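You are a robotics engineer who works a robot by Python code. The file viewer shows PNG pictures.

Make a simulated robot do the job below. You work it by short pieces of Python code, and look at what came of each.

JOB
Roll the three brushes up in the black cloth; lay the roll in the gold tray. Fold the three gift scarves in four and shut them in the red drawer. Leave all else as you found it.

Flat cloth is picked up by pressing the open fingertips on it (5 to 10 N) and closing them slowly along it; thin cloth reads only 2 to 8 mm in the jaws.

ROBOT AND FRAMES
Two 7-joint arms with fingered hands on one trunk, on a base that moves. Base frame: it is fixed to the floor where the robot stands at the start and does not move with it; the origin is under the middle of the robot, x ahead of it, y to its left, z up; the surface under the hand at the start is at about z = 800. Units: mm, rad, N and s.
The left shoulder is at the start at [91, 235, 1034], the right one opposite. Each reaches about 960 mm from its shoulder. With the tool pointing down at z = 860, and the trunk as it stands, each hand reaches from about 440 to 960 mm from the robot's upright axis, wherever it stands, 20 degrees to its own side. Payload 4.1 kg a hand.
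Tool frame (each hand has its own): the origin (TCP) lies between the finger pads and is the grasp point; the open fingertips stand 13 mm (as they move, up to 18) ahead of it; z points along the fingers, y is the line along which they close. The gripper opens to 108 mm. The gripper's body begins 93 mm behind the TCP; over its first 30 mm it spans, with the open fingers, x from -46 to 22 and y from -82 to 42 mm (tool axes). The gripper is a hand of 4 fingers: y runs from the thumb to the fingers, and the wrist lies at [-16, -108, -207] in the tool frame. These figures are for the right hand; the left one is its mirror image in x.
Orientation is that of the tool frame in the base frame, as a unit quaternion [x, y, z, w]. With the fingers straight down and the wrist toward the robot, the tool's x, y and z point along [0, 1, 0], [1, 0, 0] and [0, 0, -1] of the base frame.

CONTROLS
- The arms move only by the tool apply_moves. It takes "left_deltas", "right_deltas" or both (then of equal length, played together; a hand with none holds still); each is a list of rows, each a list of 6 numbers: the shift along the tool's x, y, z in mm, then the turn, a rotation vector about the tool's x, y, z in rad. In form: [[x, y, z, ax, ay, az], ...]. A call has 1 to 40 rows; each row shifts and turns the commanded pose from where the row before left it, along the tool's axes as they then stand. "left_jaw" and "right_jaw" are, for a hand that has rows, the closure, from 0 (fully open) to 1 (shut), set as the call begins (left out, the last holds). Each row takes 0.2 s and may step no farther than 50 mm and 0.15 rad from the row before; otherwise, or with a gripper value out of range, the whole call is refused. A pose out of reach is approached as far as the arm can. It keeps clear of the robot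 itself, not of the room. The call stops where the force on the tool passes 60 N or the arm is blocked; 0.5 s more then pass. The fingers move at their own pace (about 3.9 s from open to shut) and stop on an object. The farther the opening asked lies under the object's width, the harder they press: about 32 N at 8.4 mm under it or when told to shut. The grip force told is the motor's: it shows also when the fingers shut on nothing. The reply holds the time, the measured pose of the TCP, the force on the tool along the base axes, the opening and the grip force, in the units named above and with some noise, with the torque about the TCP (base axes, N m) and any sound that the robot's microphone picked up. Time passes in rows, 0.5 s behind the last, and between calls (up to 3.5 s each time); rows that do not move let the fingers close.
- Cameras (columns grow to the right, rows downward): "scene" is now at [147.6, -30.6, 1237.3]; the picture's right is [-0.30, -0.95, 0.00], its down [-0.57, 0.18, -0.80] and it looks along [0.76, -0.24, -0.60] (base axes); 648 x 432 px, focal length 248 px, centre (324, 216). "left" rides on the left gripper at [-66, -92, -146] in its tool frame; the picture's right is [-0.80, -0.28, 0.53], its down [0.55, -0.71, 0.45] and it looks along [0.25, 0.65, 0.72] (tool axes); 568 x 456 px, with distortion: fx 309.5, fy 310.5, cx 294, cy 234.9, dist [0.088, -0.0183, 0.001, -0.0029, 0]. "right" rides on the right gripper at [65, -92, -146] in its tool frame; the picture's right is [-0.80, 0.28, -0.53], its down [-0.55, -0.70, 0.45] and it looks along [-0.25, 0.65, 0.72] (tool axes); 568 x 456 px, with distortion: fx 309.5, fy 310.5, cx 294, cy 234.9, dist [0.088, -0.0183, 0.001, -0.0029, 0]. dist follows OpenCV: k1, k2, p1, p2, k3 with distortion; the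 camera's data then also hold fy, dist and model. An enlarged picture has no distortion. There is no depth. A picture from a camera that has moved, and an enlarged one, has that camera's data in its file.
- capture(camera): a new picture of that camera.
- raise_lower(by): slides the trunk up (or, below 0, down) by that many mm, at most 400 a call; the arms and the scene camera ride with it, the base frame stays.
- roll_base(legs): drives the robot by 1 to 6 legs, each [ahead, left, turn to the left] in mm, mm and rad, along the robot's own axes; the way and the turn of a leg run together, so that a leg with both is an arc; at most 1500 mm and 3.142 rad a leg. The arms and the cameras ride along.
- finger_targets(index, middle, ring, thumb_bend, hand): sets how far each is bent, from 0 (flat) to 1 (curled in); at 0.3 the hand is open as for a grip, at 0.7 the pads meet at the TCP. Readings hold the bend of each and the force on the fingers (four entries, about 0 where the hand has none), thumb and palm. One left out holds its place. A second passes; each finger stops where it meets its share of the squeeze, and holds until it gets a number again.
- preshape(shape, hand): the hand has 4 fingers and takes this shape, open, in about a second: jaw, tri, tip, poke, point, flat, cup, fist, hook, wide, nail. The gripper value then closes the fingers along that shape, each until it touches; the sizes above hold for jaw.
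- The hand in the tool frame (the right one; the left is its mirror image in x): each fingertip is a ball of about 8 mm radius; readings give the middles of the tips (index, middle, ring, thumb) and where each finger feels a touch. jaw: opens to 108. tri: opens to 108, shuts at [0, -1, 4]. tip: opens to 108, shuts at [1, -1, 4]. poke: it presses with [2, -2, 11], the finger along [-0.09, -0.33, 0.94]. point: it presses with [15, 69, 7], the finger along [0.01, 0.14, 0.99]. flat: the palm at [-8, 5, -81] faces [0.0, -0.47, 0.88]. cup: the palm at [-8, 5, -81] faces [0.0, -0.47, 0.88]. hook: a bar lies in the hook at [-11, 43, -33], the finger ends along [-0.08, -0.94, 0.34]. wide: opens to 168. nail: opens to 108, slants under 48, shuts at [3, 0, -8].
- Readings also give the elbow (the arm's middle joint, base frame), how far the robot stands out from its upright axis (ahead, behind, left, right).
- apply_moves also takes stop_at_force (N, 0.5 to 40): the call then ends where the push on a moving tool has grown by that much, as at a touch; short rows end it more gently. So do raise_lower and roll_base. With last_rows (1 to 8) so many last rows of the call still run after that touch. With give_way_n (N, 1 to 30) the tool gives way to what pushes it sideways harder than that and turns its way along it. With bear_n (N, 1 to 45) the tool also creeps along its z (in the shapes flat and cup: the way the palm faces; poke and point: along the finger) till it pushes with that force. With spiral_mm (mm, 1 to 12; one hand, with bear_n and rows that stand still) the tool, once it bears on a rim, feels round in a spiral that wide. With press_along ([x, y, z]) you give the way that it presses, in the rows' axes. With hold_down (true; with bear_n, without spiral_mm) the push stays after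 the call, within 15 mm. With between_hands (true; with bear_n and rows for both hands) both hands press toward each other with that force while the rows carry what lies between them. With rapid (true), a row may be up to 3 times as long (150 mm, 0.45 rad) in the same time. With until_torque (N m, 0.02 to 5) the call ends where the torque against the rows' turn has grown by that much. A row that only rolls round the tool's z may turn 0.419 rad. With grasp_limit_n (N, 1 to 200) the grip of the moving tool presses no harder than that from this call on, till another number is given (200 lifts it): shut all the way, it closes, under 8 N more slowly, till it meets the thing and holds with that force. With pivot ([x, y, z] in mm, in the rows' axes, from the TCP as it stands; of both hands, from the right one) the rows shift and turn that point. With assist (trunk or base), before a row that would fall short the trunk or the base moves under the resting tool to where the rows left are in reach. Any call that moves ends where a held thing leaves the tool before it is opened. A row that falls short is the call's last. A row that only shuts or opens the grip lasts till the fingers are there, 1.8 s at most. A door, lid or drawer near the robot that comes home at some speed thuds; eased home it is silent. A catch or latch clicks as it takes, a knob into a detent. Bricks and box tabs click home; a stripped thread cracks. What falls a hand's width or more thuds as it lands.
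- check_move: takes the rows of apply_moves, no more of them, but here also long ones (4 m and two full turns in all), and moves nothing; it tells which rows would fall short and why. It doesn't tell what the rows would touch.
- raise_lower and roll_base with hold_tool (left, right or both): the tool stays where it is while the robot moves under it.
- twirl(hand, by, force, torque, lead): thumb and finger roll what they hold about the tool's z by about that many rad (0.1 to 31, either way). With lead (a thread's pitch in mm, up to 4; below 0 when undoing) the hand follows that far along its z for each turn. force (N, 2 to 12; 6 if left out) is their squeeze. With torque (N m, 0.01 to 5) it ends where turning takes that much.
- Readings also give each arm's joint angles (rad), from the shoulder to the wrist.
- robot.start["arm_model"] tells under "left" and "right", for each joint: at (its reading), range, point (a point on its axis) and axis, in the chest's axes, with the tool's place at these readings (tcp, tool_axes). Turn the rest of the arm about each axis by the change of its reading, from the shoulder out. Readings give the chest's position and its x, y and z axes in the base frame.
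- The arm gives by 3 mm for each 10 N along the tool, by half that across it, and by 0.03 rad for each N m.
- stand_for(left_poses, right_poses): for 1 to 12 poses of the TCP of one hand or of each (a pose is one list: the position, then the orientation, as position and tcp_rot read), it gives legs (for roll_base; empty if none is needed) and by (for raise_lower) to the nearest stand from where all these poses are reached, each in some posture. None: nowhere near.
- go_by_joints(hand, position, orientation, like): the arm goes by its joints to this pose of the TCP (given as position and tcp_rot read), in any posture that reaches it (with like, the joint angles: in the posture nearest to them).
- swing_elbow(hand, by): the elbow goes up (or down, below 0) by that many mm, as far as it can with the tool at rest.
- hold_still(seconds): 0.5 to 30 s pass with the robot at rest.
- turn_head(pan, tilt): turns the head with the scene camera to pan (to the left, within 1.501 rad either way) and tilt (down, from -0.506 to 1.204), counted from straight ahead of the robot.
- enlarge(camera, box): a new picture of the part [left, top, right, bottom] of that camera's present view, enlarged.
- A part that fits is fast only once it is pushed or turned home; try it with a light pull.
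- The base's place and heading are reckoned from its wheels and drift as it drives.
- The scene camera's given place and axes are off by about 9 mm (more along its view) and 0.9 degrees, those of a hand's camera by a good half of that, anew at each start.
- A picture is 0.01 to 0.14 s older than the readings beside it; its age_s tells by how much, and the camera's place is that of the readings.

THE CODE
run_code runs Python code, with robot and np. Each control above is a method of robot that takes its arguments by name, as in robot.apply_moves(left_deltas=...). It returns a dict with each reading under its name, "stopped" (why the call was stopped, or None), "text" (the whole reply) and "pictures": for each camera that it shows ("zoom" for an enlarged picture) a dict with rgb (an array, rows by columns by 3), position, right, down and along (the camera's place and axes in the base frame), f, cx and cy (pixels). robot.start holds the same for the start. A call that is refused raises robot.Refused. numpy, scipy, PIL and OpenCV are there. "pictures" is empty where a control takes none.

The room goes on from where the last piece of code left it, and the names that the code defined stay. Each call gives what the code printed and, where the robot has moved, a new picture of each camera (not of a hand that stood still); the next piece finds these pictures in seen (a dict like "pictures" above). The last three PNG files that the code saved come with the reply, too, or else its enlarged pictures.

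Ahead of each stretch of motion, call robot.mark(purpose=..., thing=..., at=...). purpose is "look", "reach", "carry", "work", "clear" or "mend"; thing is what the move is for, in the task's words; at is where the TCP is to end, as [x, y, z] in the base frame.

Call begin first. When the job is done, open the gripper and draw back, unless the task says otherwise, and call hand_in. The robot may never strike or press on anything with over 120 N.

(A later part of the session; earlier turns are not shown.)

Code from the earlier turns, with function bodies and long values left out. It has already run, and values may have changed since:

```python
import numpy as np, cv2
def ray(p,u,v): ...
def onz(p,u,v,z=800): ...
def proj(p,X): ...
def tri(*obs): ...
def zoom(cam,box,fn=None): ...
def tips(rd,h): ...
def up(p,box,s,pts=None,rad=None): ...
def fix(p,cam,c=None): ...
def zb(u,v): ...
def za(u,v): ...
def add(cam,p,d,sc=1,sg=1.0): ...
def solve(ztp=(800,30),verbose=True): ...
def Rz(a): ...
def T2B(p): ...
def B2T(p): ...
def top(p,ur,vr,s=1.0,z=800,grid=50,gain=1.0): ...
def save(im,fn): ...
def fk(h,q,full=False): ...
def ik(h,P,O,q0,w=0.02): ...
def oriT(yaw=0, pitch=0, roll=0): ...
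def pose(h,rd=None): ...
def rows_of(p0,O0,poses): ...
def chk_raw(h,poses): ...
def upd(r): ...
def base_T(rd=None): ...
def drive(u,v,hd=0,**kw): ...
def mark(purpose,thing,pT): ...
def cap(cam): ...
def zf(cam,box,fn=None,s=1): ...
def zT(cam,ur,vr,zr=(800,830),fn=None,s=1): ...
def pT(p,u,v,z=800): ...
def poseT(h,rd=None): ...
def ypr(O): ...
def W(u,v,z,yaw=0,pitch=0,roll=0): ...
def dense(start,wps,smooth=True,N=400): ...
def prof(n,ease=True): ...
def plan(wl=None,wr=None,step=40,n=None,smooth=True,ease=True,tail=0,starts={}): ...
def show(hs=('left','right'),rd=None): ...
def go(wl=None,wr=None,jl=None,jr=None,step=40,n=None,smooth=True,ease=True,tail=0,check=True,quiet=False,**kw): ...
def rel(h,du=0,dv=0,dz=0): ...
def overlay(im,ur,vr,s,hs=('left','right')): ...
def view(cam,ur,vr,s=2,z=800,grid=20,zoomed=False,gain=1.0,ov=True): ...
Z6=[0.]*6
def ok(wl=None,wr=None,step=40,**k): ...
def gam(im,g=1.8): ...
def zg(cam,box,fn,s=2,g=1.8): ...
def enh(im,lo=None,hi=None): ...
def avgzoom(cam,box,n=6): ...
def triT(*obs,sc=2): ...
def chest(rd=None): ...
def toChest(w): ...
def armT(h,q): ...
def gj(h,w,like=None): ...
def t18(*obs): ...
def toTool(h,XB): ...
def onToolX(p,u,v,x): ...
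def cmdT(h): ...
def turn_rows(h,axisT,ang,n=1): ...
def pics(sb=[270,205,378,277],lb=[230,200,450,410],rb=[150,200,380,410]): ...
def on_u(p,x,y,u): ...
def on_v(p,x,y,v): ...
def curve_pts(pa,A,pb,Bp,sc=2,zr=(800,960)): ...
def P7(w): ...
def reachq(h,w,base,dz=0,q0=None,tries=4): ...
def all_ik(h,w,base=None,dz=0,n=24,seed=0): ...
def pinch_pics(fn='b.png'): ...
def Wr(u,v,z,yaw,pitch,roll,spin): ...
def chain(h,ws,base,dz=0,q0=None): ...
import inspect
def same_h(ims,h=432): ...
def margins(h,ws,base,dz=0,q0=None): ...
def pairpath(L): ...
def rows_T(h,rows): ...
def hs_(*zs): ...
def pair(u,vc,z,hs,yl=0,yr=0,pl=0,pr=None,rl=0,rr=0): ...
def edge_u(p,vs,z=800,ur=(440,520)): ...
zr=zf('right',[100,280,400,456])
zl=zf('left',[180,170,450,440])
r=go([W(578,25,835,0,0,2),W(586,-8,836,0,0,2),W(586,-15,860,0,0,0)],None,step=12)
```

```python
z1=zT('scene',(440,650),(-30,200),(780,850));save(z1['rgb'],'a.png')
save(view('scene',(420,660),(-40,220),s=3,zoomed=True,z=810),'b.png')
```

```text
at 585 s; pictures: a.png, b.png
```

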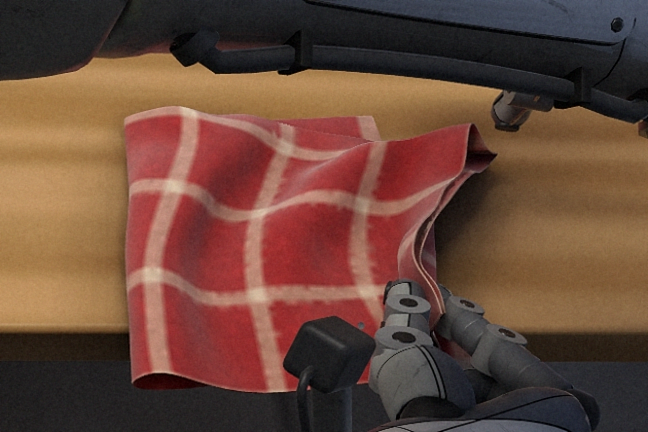

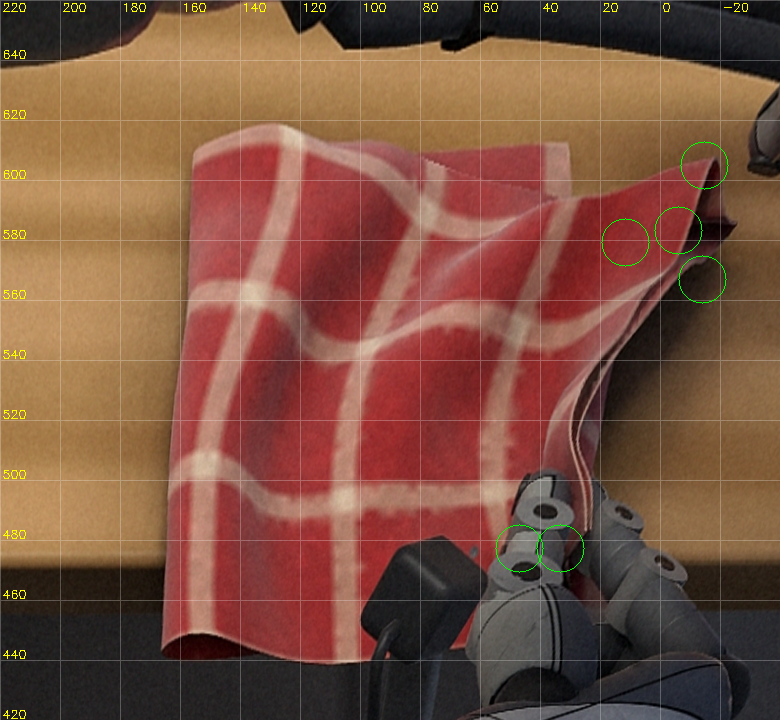

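```python
mark('clear','red scarf',(420,40,830))
r=upd(robot.apply_moves(right_deltas=[Z6]*2,right_jaw=.74))
wr=[Wr(445,38,834,0,72,0,100),Wr(415,32,830,4,72,0,70),Wr(408,24,805,10,72,0,30),W(412,20,785,14,72)]
wl=[W(590,40,905,0,0),W(570,150,915,-4,10),W(520,230,900,-8,30),W(470,240,880,-10,45)]
print(ok(wl,wr))
wl2=[W(425,210,830,-13,63),W(412,160,785,-14,72)]
print(ok(wl+wl2,wr+[W(412,20,785,14,72)]))
r=go(wl,wr,jl=.58,step=35)
z1=zT('scene',(440,650),(-30,200),(780,850));save(z1['rgb'],'a.png')
save(view('scene',(420,660),(-40,220),s=3,zoomed=True,z=810),'b.png')
```

```text
(True, 'every row is in reach')
(True, 'every row is in reach')
left [469.6 240.6 880. ] ypr [-9.6 45.  -0.2] F [-0.2  0.7  1. ] gap 44.0 grip 0.1 ff [0.0, 0.0, 0.0, 0.1, 0.0, 0.0] tipz [899.7 913.9 917.  856.4]
right [412.1  19.5 784.8] ypr [14.3 72.2 -0.6] F [-3.6 -3.5  1.5] gap 30.8 grip 0.1 ff [0.0, 0.0, 0.1, 0.1, 0.0, 0.0] tipz [803.9 796.7 795.6 762.9]
at 591 s; pictures: scene, right, left, a.png, b.png
```

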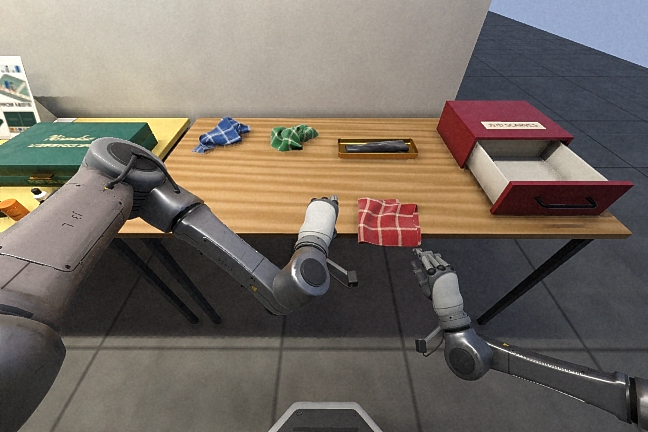

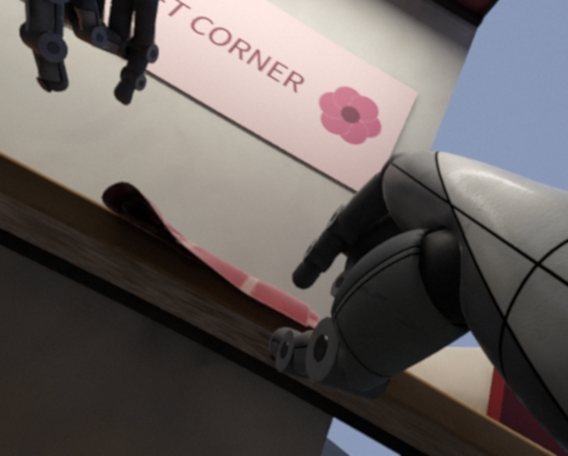

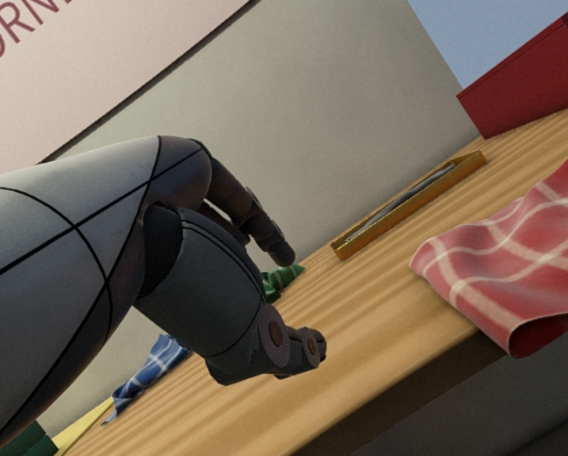

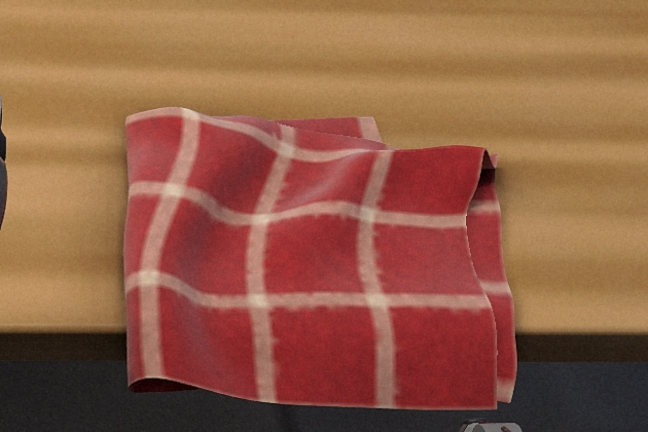

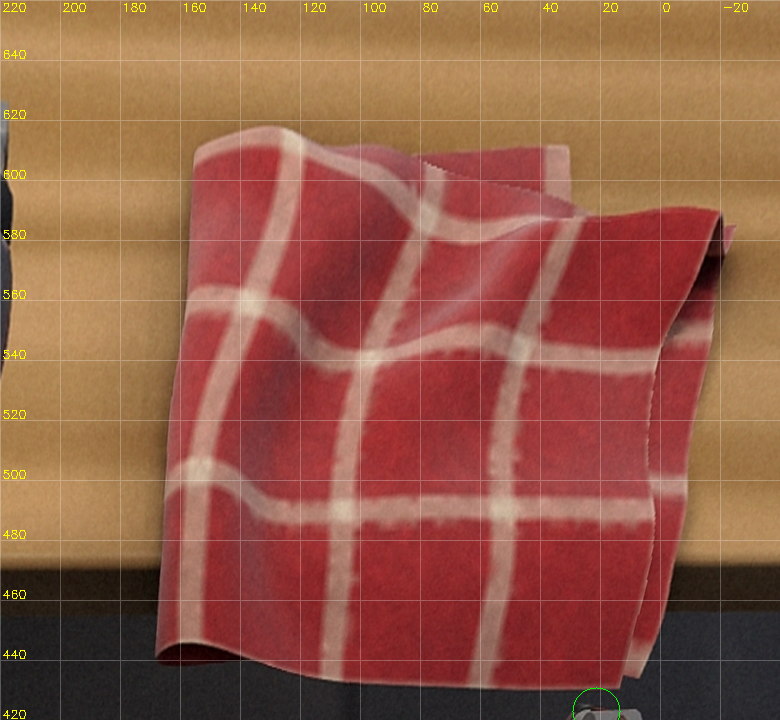

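```python
mark('reach','red scarf',(468,90,805))
r=go(wl2,[W(412,22,785,14,72)],jr=.58,step=35)
a=zf('left',[250,170,520,440]);b_=zf('right',[50,140,340,400]);z1=zT('scene',(430,520),(-10,190),(760,830))
save(hs_(a,b_),'a.png');save(z1['rgb'],'b.png')
```

```text
left [411.3 160.2 785. ] ypr [-13.4  72.   -0.9] F [-0.6  1.7  0.3] gap 44.0 grip 0.1 ff [0.0, 0.0, 0.1, 0.0, 0.0, 0.1] tipz [813.7 797.6 796.4 755.1]
right [411.4  22.2 785.4] ypr [13.5 71.9  0.5] F [-4.4 -1.6  1.9] gap 45.8 grip 0.1 ff [0.0, 0.0, 0.1, 0.1, 0.0, 0.1] tipz [812.5 797.6 796.4 756.3]
at 593 s; pictures: scene, right, left, a.png, b.png
```

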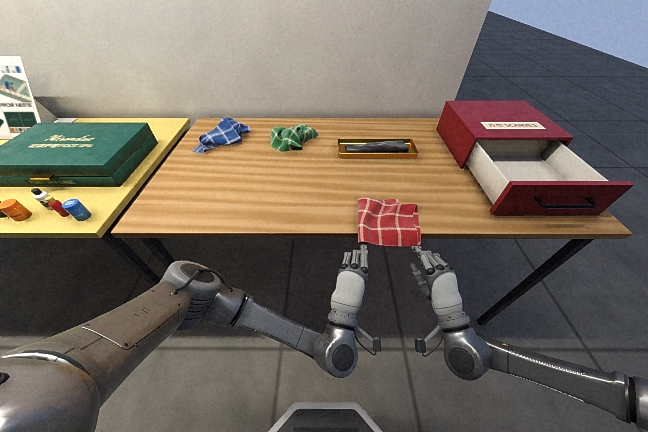

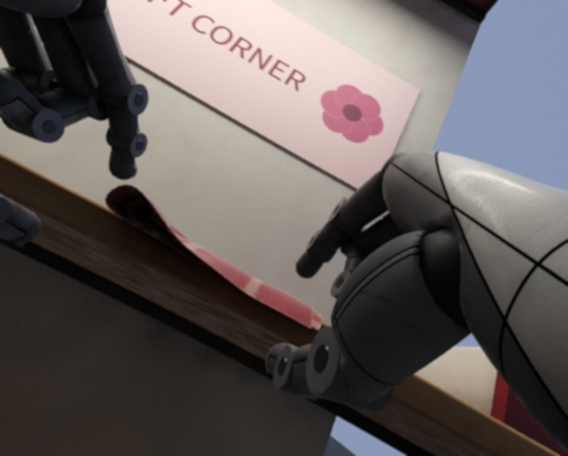

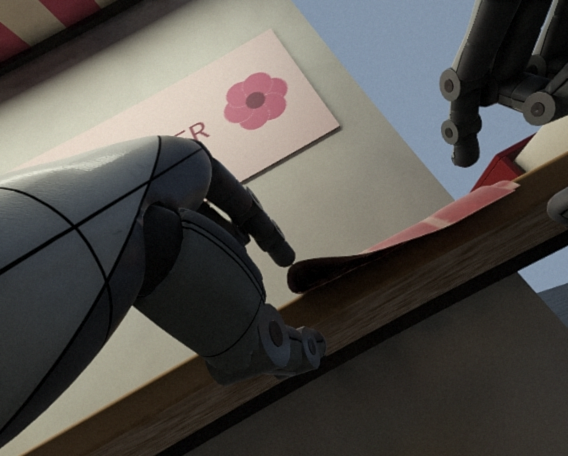

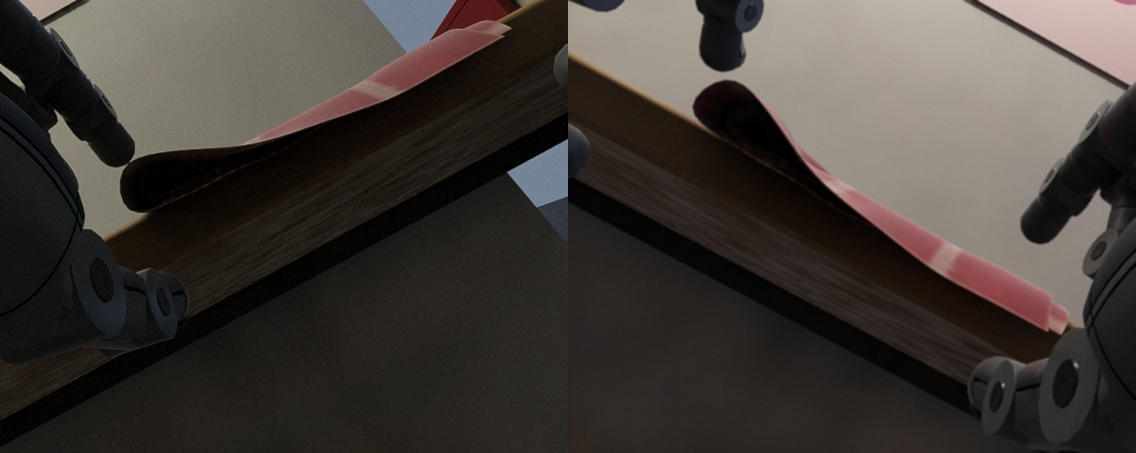

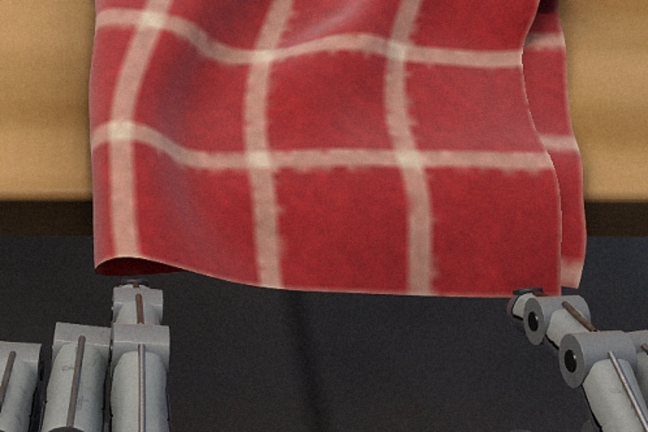

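```python
print('corner',triT((a,502,34),(b_,480,330),(z1,561,297),sc=1))
print('stripe',triT((a,385,99),(b_,372,274),(z1,420,295),sc=1))
print('loop top',triT((a,135,159),(b_,165,81),(z1,125,257),sc=1))
print('loop bottom',triT((a,142,212),(b_,140,128),sc=1))
aa=avgzoom('left',[290,200,480,310]) if False else zf('left',[280,190,500,320])
save(gam(aa['rgb'],0.45) if 'g' in inspect.signature(gam).parameters or True else aa['rgb'],'a.png')
```

```text
corner (array([449.4,   1.2, 784.8]), [1.5, 1.5, 0.4])
stripe (array([451.3,  50.5, 784.4]), [3.2, 2.8, 1.0])
loop top (array([445.2, 155.7, 811.2]), [3.1, 1.7, 1.9])
loop bottom (array([464.9, 162.2, 794.7]), [1.9, 1.9])
at 593 s; pictures: a.png
```

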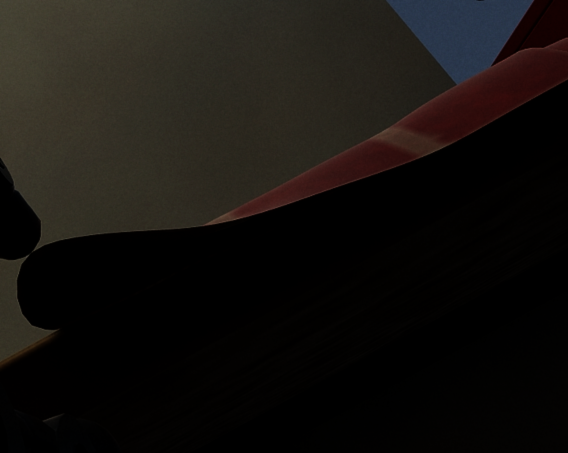

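```python
wl=[W(445,152,796,-14,72),W(475,146,803,-14,72)];wr=[W(445,28,792,14,72),W(475,34,798,14,72),W(475,34,806,14,72)]
print(ok(wl,wr))
r=go(wl,wr,step=18)
a=zf('left',[250,170,520,440]);b_=zf('right',[50,140,340,400]);save(hs_(a,b_),'a.png')
r=go([W(468,146,806,-14,72)],[W(468,34,805.5,14,72)],jl=1,jr=1,n=7,ease=False,tail=4,grasp_limit_n=25)
a=zf('left',[250,170,520,440]);b_=zf('right',[50,140,340,400]);save(hs_(a,b_),'b.png')
```

```text
(True, 'every row is in reach')
left [475.5 145.7 802.7] ypr [-15.1  71.8   1.2] F [ 0.1  1.4 -0.2] gap 44.0 grip 0.0 ff [0.1, 0.1, 0.0, 0.0, 0.0, 0.0] tipz [831.4 815.6 814.7 772.9]
right [475.1  33.8 805.8] ypr [13.7 71.8  0.3] F [-2.5 -3.7  1.7] gap 45.8 grip 0.1 ff [0.1, 0.0, 0.1, 0.1, 0.1, 0.1] tipz [832.9 818.1 817.  776.7]
left [467.9 145.5 807.3] ypr [-14.1  72.4  -0.1] F [0.6 1.4 4.3] gap 0.0 grip 24.6 ff [0.0, 0.0, 0.1, 0.0, 0.0, 0.0] tipz [812.4 819.  819.9 796.9]
right [468.   34.4 806. ] ypr [15.5 72.2 -1.6] F [-2.3 -3.8  2.7] gap 0.0 grip 17.3 ff [0.0, 0.1, 0.0, 0.0, 0.0, 0.0] tipz [809.2 818.  817.  793.5]
at 598 s; pictures: scene, right, left, a.png, b.png
```

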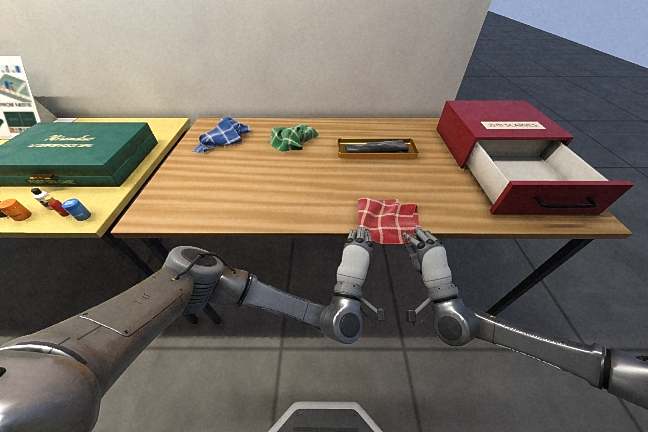

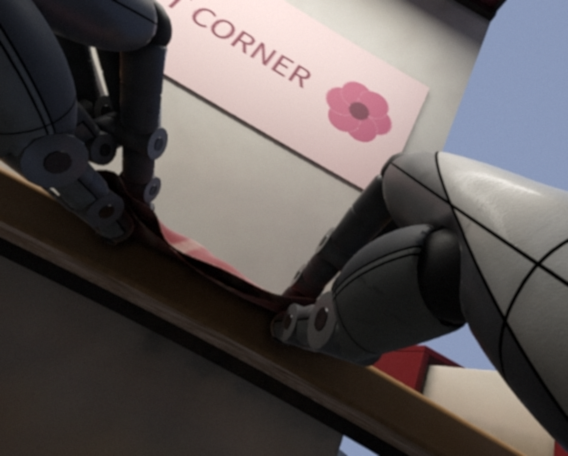

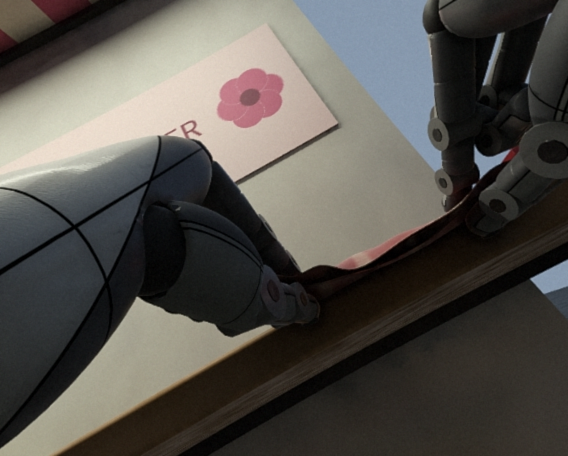

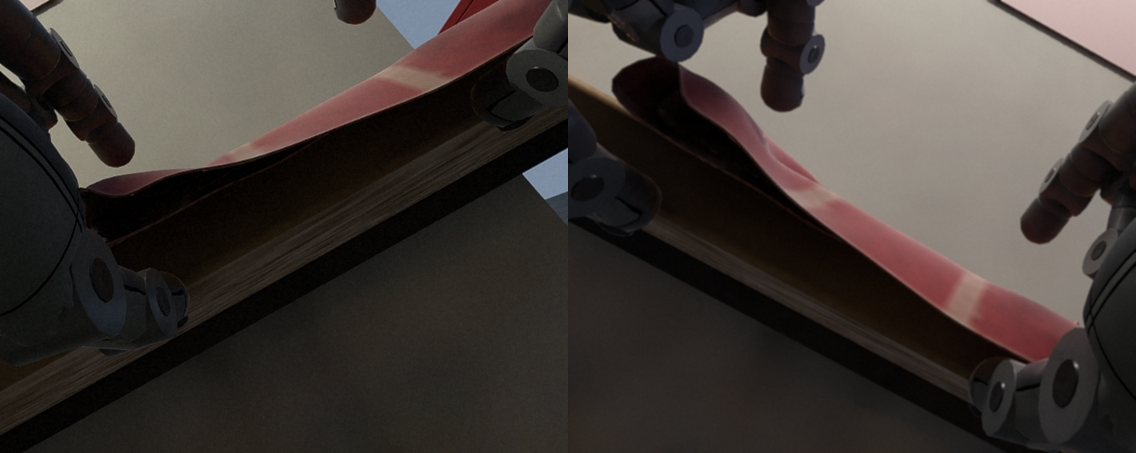

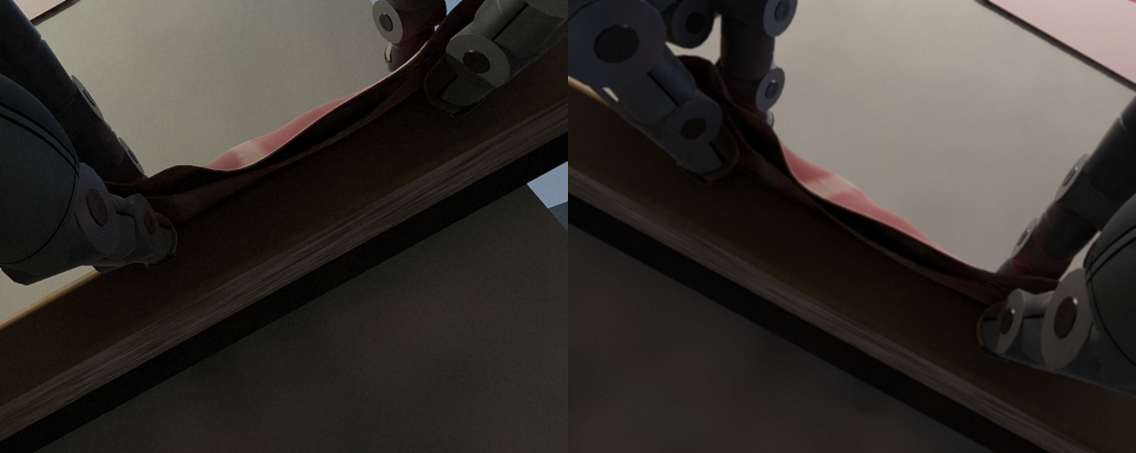

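```python
mark('carry','red scarf',(520,90,985))
wl=[W(470,146,835,-14,66),W(490,146,900,-13,52),W(520,146,985,-12,35)];wr=[W(470,34,835,14,66),W(490,34,900,13,52),W(520,34,985,12,35)]
print(ok(wl,wr))
r=go(wl,wr,step=22,tail=1)
z1=zT('scene',(480,640),(-20,200),(800,1010));save(z1['rgb'],'a.png')
```

```text
(True, 'every row is in reach')
left [519.5 145.8 984.1] ypr [-11.5  34.7  -0.4] F [ 0.1 -3.8 -0.4] gap 0.0 grip 25.1 ff [0.1, 0.0, 0.0, 0.1, 0.1, 0.0] tipz [ 984.1 1035.5 1039.9  974.3]
right [520.3  34.6 984.2] ypr [11.8 34.7  0.5] F [-0.7  0.8  0.2] gap 0.0 grip 24.4 ff [0.1, 0.0, 0.1, 0.0, 0.0, 0.0] tipz [ 982.5 1034.3 1039.4  975.5]
at 601 s; pictures: scene, right, left, a.png
```

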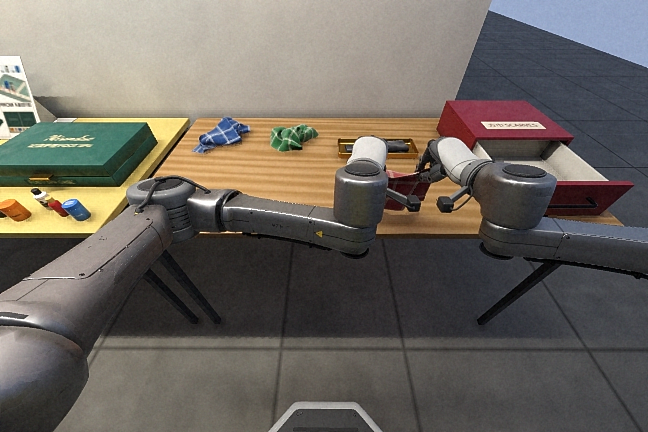

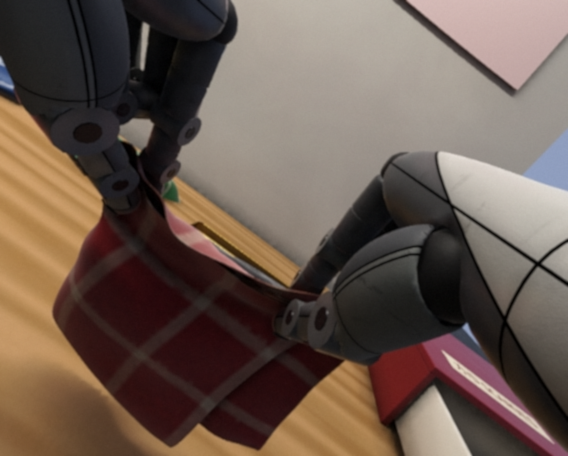

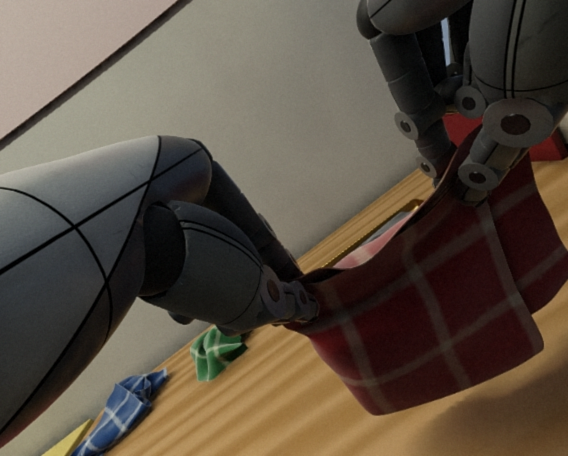

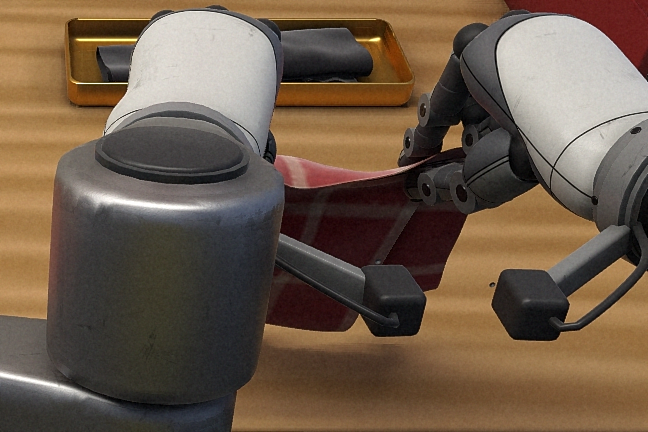

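```python
pl=cap('left');pr=cap('right')
print('low corner',triT((pl,543,349),(pr,171,447),sc=1))
print('crease bottom',triT((pl,376,415),(pr,53,311),sc=1))
print('top corner',triT((pr,259,449),(z1,438,289),sc=1))
print('stripe low',triT((pl,463,386),(pr,110,391),sc=1))
a=zf('left',[290,150,568,430]);b_=zf('right',[40,140,360,456]);save(gam(hs_(a,b_),1.6),'a.png')
```

```text
low corner (array([534. ,  37.8, 839.4]), [0.2, 0.2])
crease bottom (array([540.4, 157.8, 867.1]), [0.9, 0.9])
top corner (array([542.3, -14.3, 869.1]), [0.9, 0.9])
stripe low (array([540.5,  95.5, 842.1]), [1.1, 1.1])
at 601 s; pictures: a.png
```

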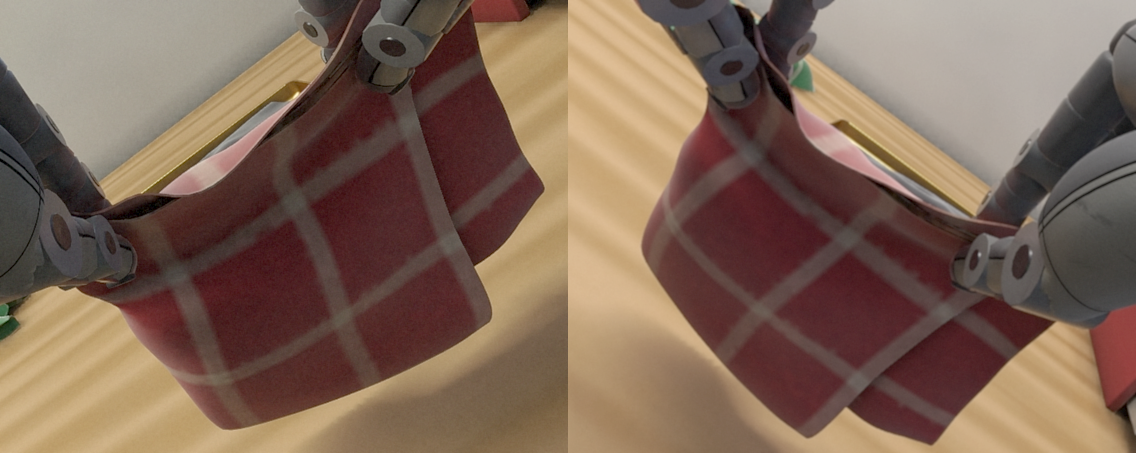

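```python
mark('mend','red scarf',(468,90,807))
path=[(570,985,35),(603,962,38),(592,936,42),(545,890,53),(498,842,66),(469,808,72)]
wl=[W(u,146,z,-13,p) for u,z,p in path];wr=[W(u,34,z,13,p) for u,z,p in path]
print(ok(wl,wr))
r=go(wl,wr,step=22,tail=1)
z1=zT('scene',(440,650),(-30,200),(780,850));save(z1['rgb'],'a.png')
save(view('scene',(420,660),(-40,220),s=3,zoomed=True,z=810),'b.png')
```

```text
(True, 'every row is in reach')
left [471.2 146.9 808.6] ypr [-13.5  72.2   0.5] F [ 0.6 -1.3  4. ] gap 0.0 grip 25.0 ff [0.0, 0.1, 0.0, 0.0, 0.1, 0.0] tipz [814.5 826.5 826.4 801.2]
right [470.4  33.2 810. ] ypr [12.2 72.   0.6] F [-1.1 -0.2  1.9] gap 0.0 grip 25.2 ff [0.0, 0.1, 0.0, 0.0, 0.0, 0.0] tipz [811.1 826.8 827.4 799.3]
at 606 s; pictures: scene, right, left, a.png, b.png
```

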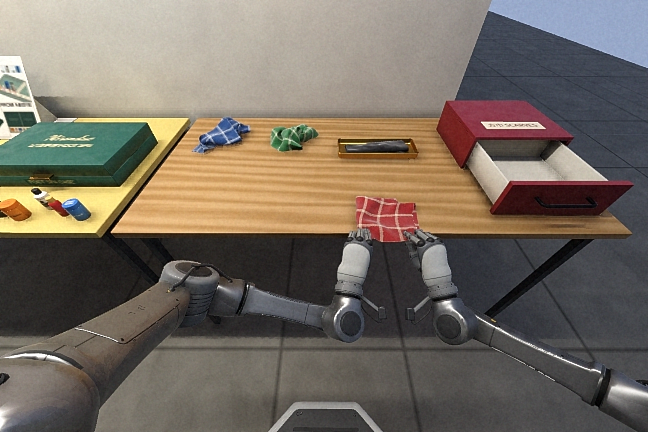

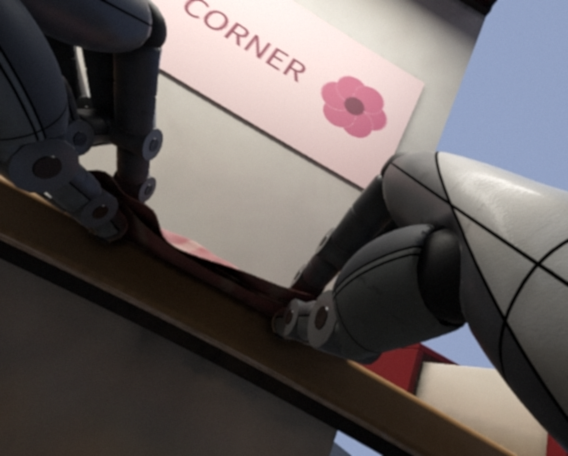

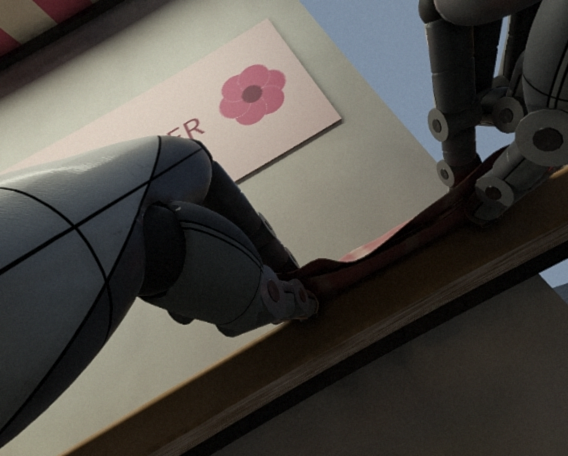

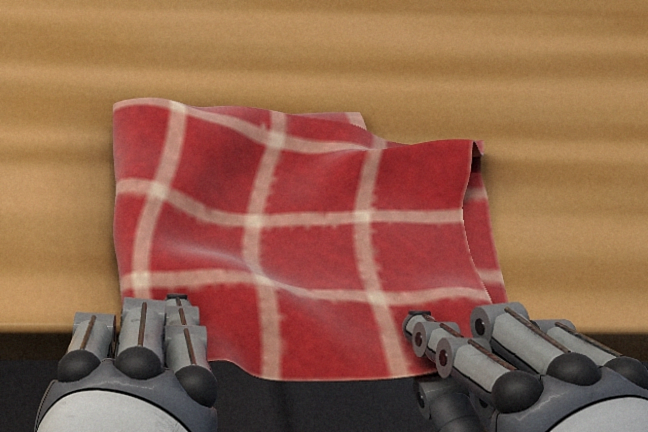

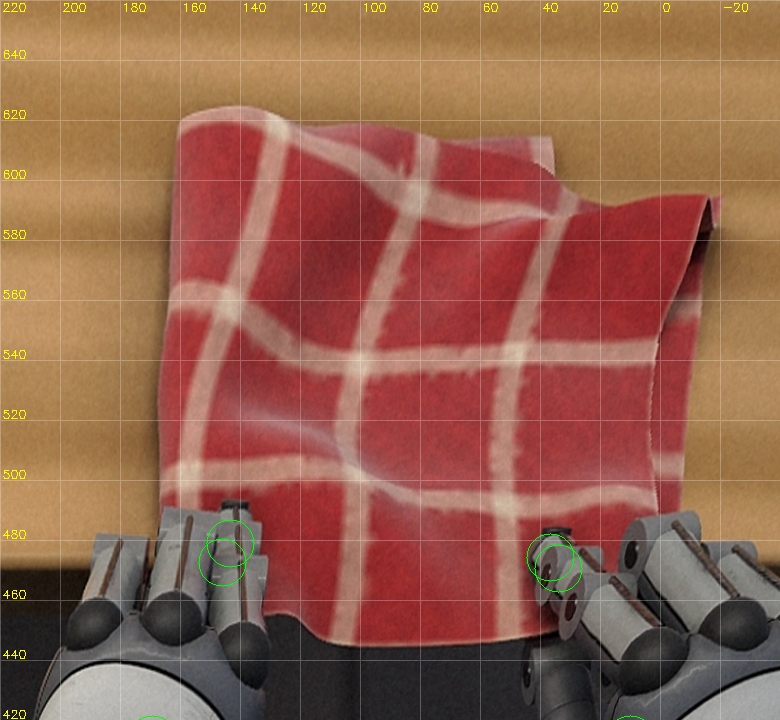

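```python
mark('mend','red scarf',(581,3,812))
r=go([W(466,146,804,-13,72)],[W(467,33,803,12,72)],jl=.70,jr=.76,n=3,ease=False,quiet=True)
wl=[W(425,152,812,-13,70),W(440,150,880,-10,50),W(520,80,900,-4,18),W(572,12,875,0,2),W(581,3,848,0,0)]
wr=[W(466,25,802,8,72),W(467,14,803,4,72)]
print(ok(wl,wr))
r=go(wl,wr,step=35)
pinch_pics('b.png')
z1=zT('scene',(440,650),(-30,200),(780,850));save(z1['rgb'],'a.png')
```

```text
(True, 'every row is in reach')
left [581.3   3.1 847.4] ypr [ 0.  -0.3  0.1] F [ 0.1 -0.1  1.5] gap 32.8 grip 0.1 ff [0.0, 0.0, 0.1, 0.0, 0.0, 0.0] tipz [842.2 898.1 908.1 844.2]
right [466.8  14.7 802.7] ypr [ 4.5 71.8 -0.2] F [-1.4 -2.1  0.5] gap 28.4 grip 0.1 ff [0.0, 0.1, 0.1, 0.0, 0.0, 0.0] tipz [821.8 815.1 813.9 781. ]
at 610 s; pictures: scene, right, left, b.png, a.png
```

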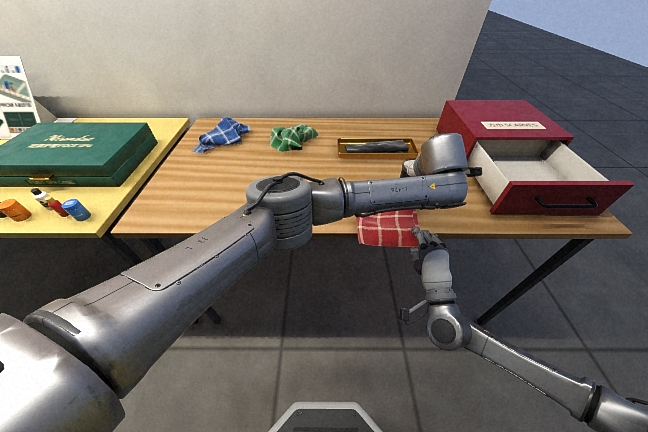

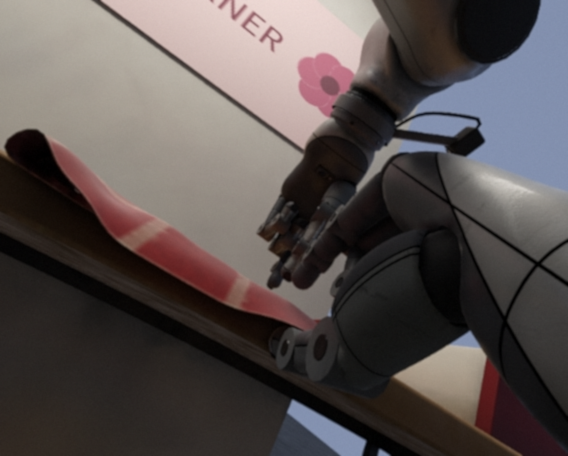

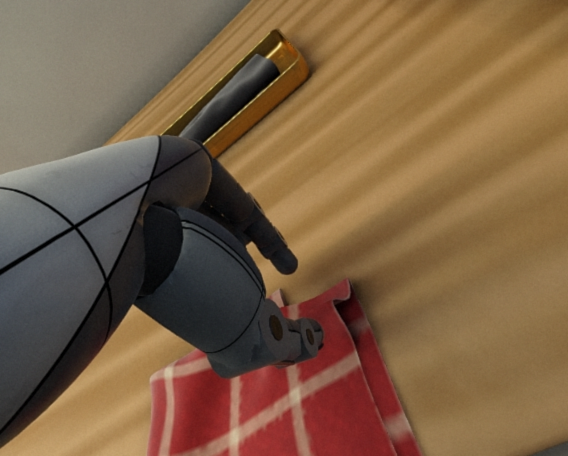

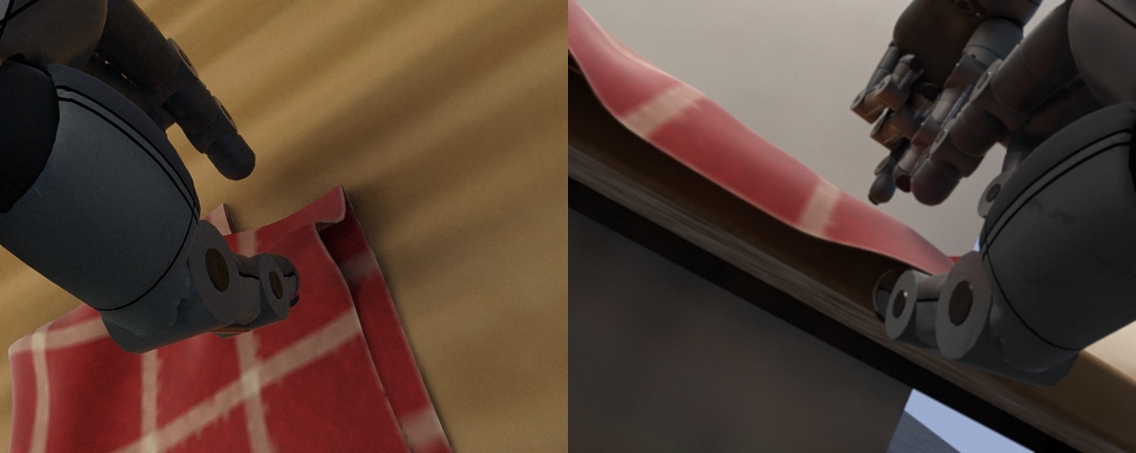

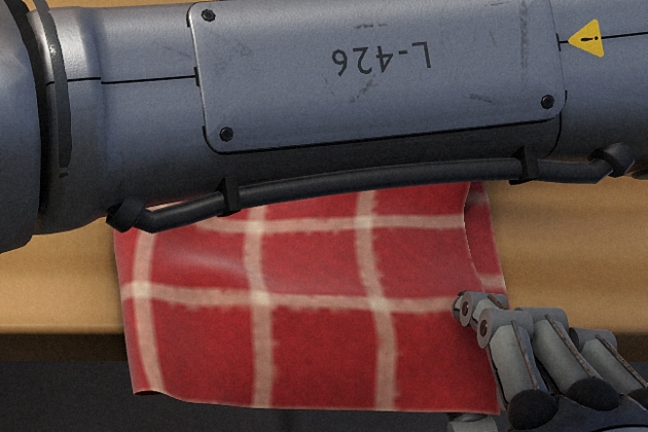

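```python
zl=zf('left',[180,170,450,440])
print([np.round(pT(zl,*a_),0) for a_ in ((343,188,815),(316,225,820),(355,320,815),(226,205,808),(280,222,812),(400,330,803))])
r=go([W(580,13,830,0,0),W(580,13,811.8,0,0)],[W(468,15,805,4,72)],step=12,tail=1)
pinch_pics('a.png')
```

```text
[array([588., -23., 815.]), array([578.,  -9., 820.]), array([543.,  -6., 815.]), array([615.,  29., 808.]), array([591.,   7., 812.]), array([537., -16., 803.])]
left [580.2  13.3 812.8] ypr [ 0.1 -0.2 -0. ] F [0.6 0.3 3.3] gap 32.8 grip 0.2 ff [0.9, 0.0, 0.0, 0.0, 0.1, 0.0] tipz [807.7 863.5 873.4 809.5]
right [467.3  14.9 804.4] ypr [ 3.8 72.1  0. ] F [-0.6 -0.7  0.8] gap 28.4 grip 0.0 ff [0.0, 0.0, 0.1, 0.1, 0.0, 0.0] tipz [823.6 816.5 815.3 782.7]
at 612 s; pictures: scene, left, a.png
```

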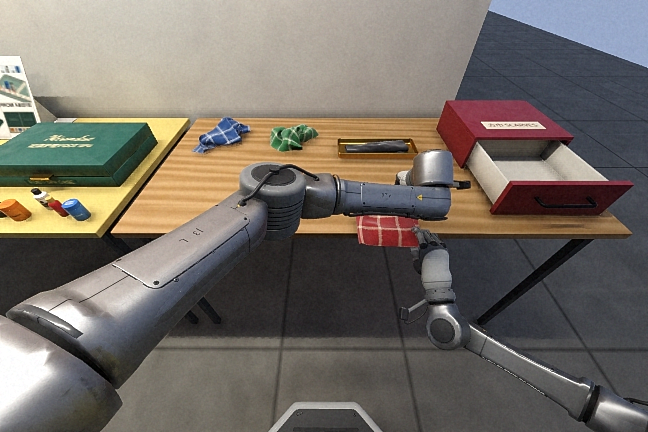

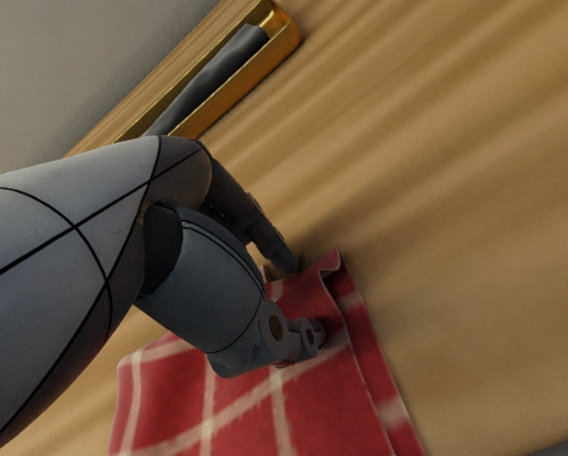

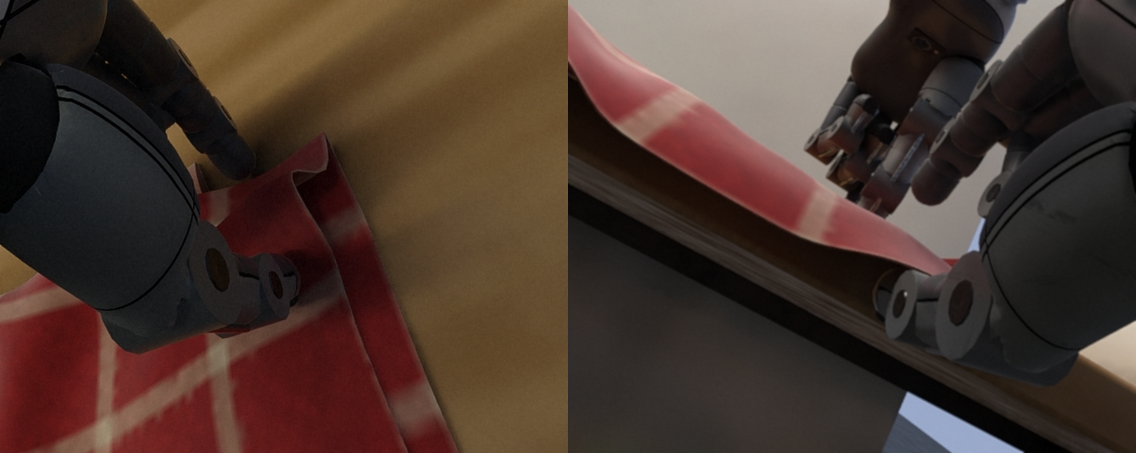

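```python
r=upd(robot.apply_moves(left_deltas=[Z6]*4,left_jaw=1,grasp_limit_n=25))
r=upd(robot.apply_moves(left_deltas=[Z6]*8,right_deltas=[Z6]*8,right_jaw=1,grasp_limit_n=25));show(['left','right'])
pinch_pics('a.png')
r=go([W(580,22,838,0,0)],[W(468,22,828,4,72)],step=12)
pinch_pics('b.png')
```

```text
left [580.3  13.2 813.5] ypr [ 0.1 -0.2 -0. ] F [-0.5 -0.3  4.9] gap 0.0 grip 25.1 ff [0.1, 0.1, 0.0, 0.1, 0.0, 0.1] tipz [810.4 876.2 884.1 808.9]
right [466.6  15.  805.7] ypr [ 4.  72.1 -0.1] F [-2.3  6.8 41.5] gap 0.0 grip 24.9 ff [0.0, 0.1, 0.1, 0.0, 0.0, 0.0] tipz [810.1 822.3 823.8 796.8]
left [579.9  22.2 836. ] ypr [0.1 0.2 0. ] F [-0.7 -1.2 -0.3] gap 0.0 grip 24.7 ff [0.2, 0.0, 0.0, 0.0, 0.0, 0.1] tipz [832.9 898.7 906.6 831.4]
right [468.9  21.5 827.5] ypr [ 4.  72.  -0.2] F [-3.2 -2.4  0.5] gap 0.0 grip 25.0 ff [0.0, 0.0, 0.0, 0.0, 0.0, 0.0] tipz [831.9 844.1 845.7 818.6]
at 621 s; pictures: scene, right, left, a.png, b.png
```

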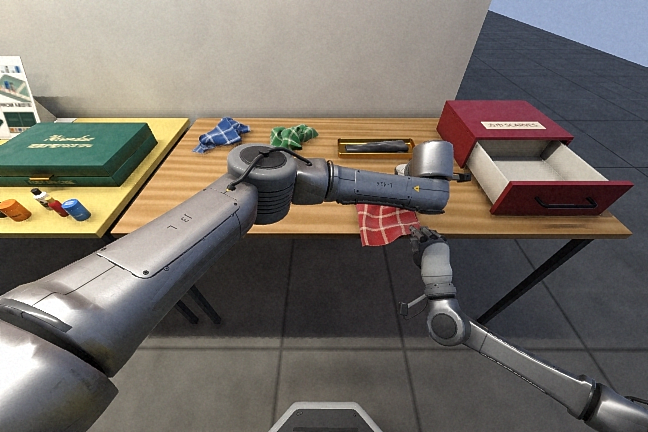

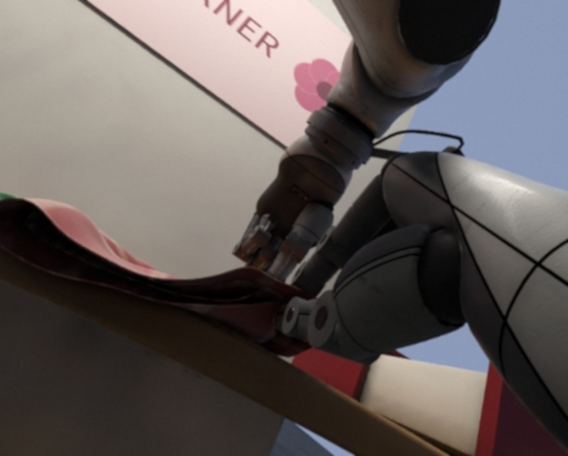

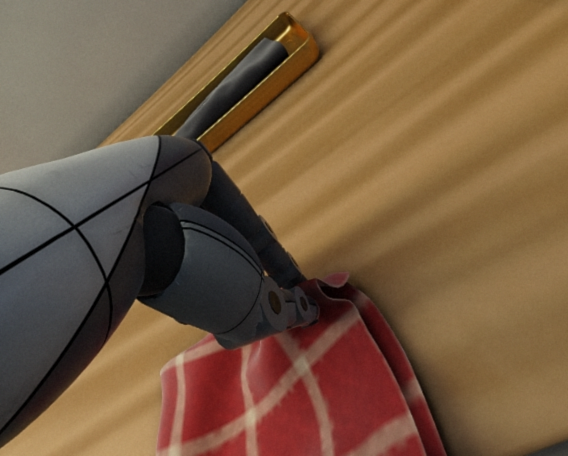

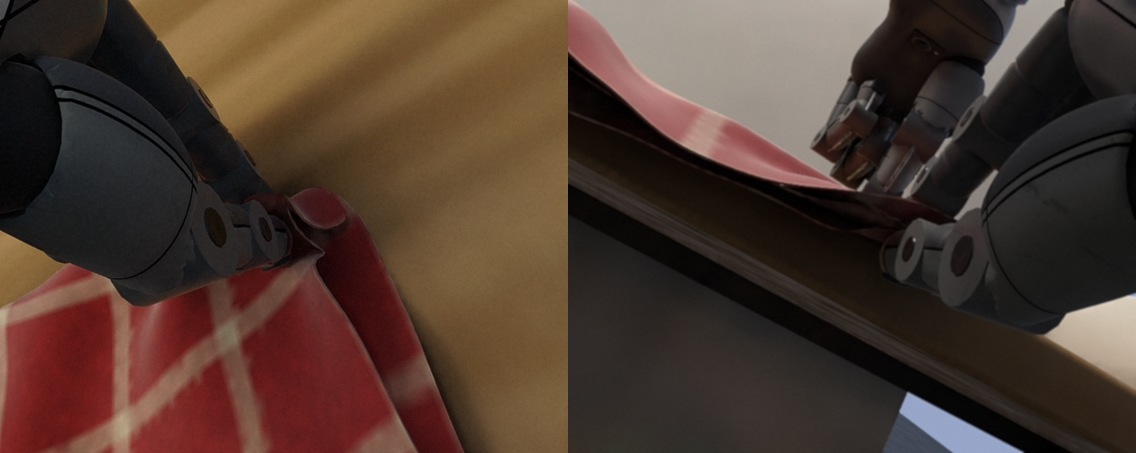

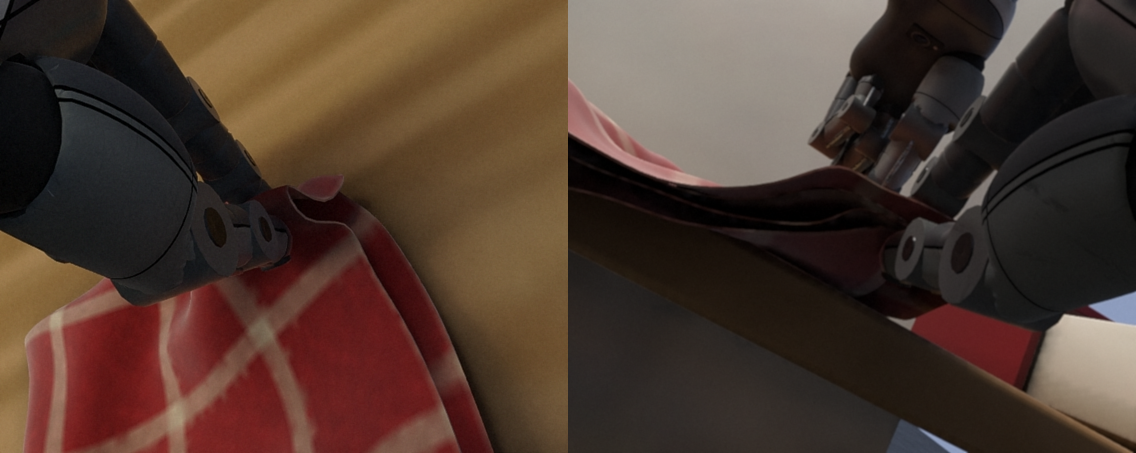

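```python
def bright(im,g=2.2): return np.clip(255*(im/255.)**(1/g),0,255).astype(np.uint8)
ims=[zf('right',[130,230,350,380])['rgb'].astype(float) for _ in range(6)]
save(cv2.resize(bright(np.mean(ims,0),2.4),None,fx=2,fy=2,interpolation=cv2.INTER_CUBIC),'a.png')
z1=zT('scene',(440,650),(-30,200),(780,850));save(z1['rgb'],'b.png')
```

```text
at 622 s; pictures: a.png, b.png
```

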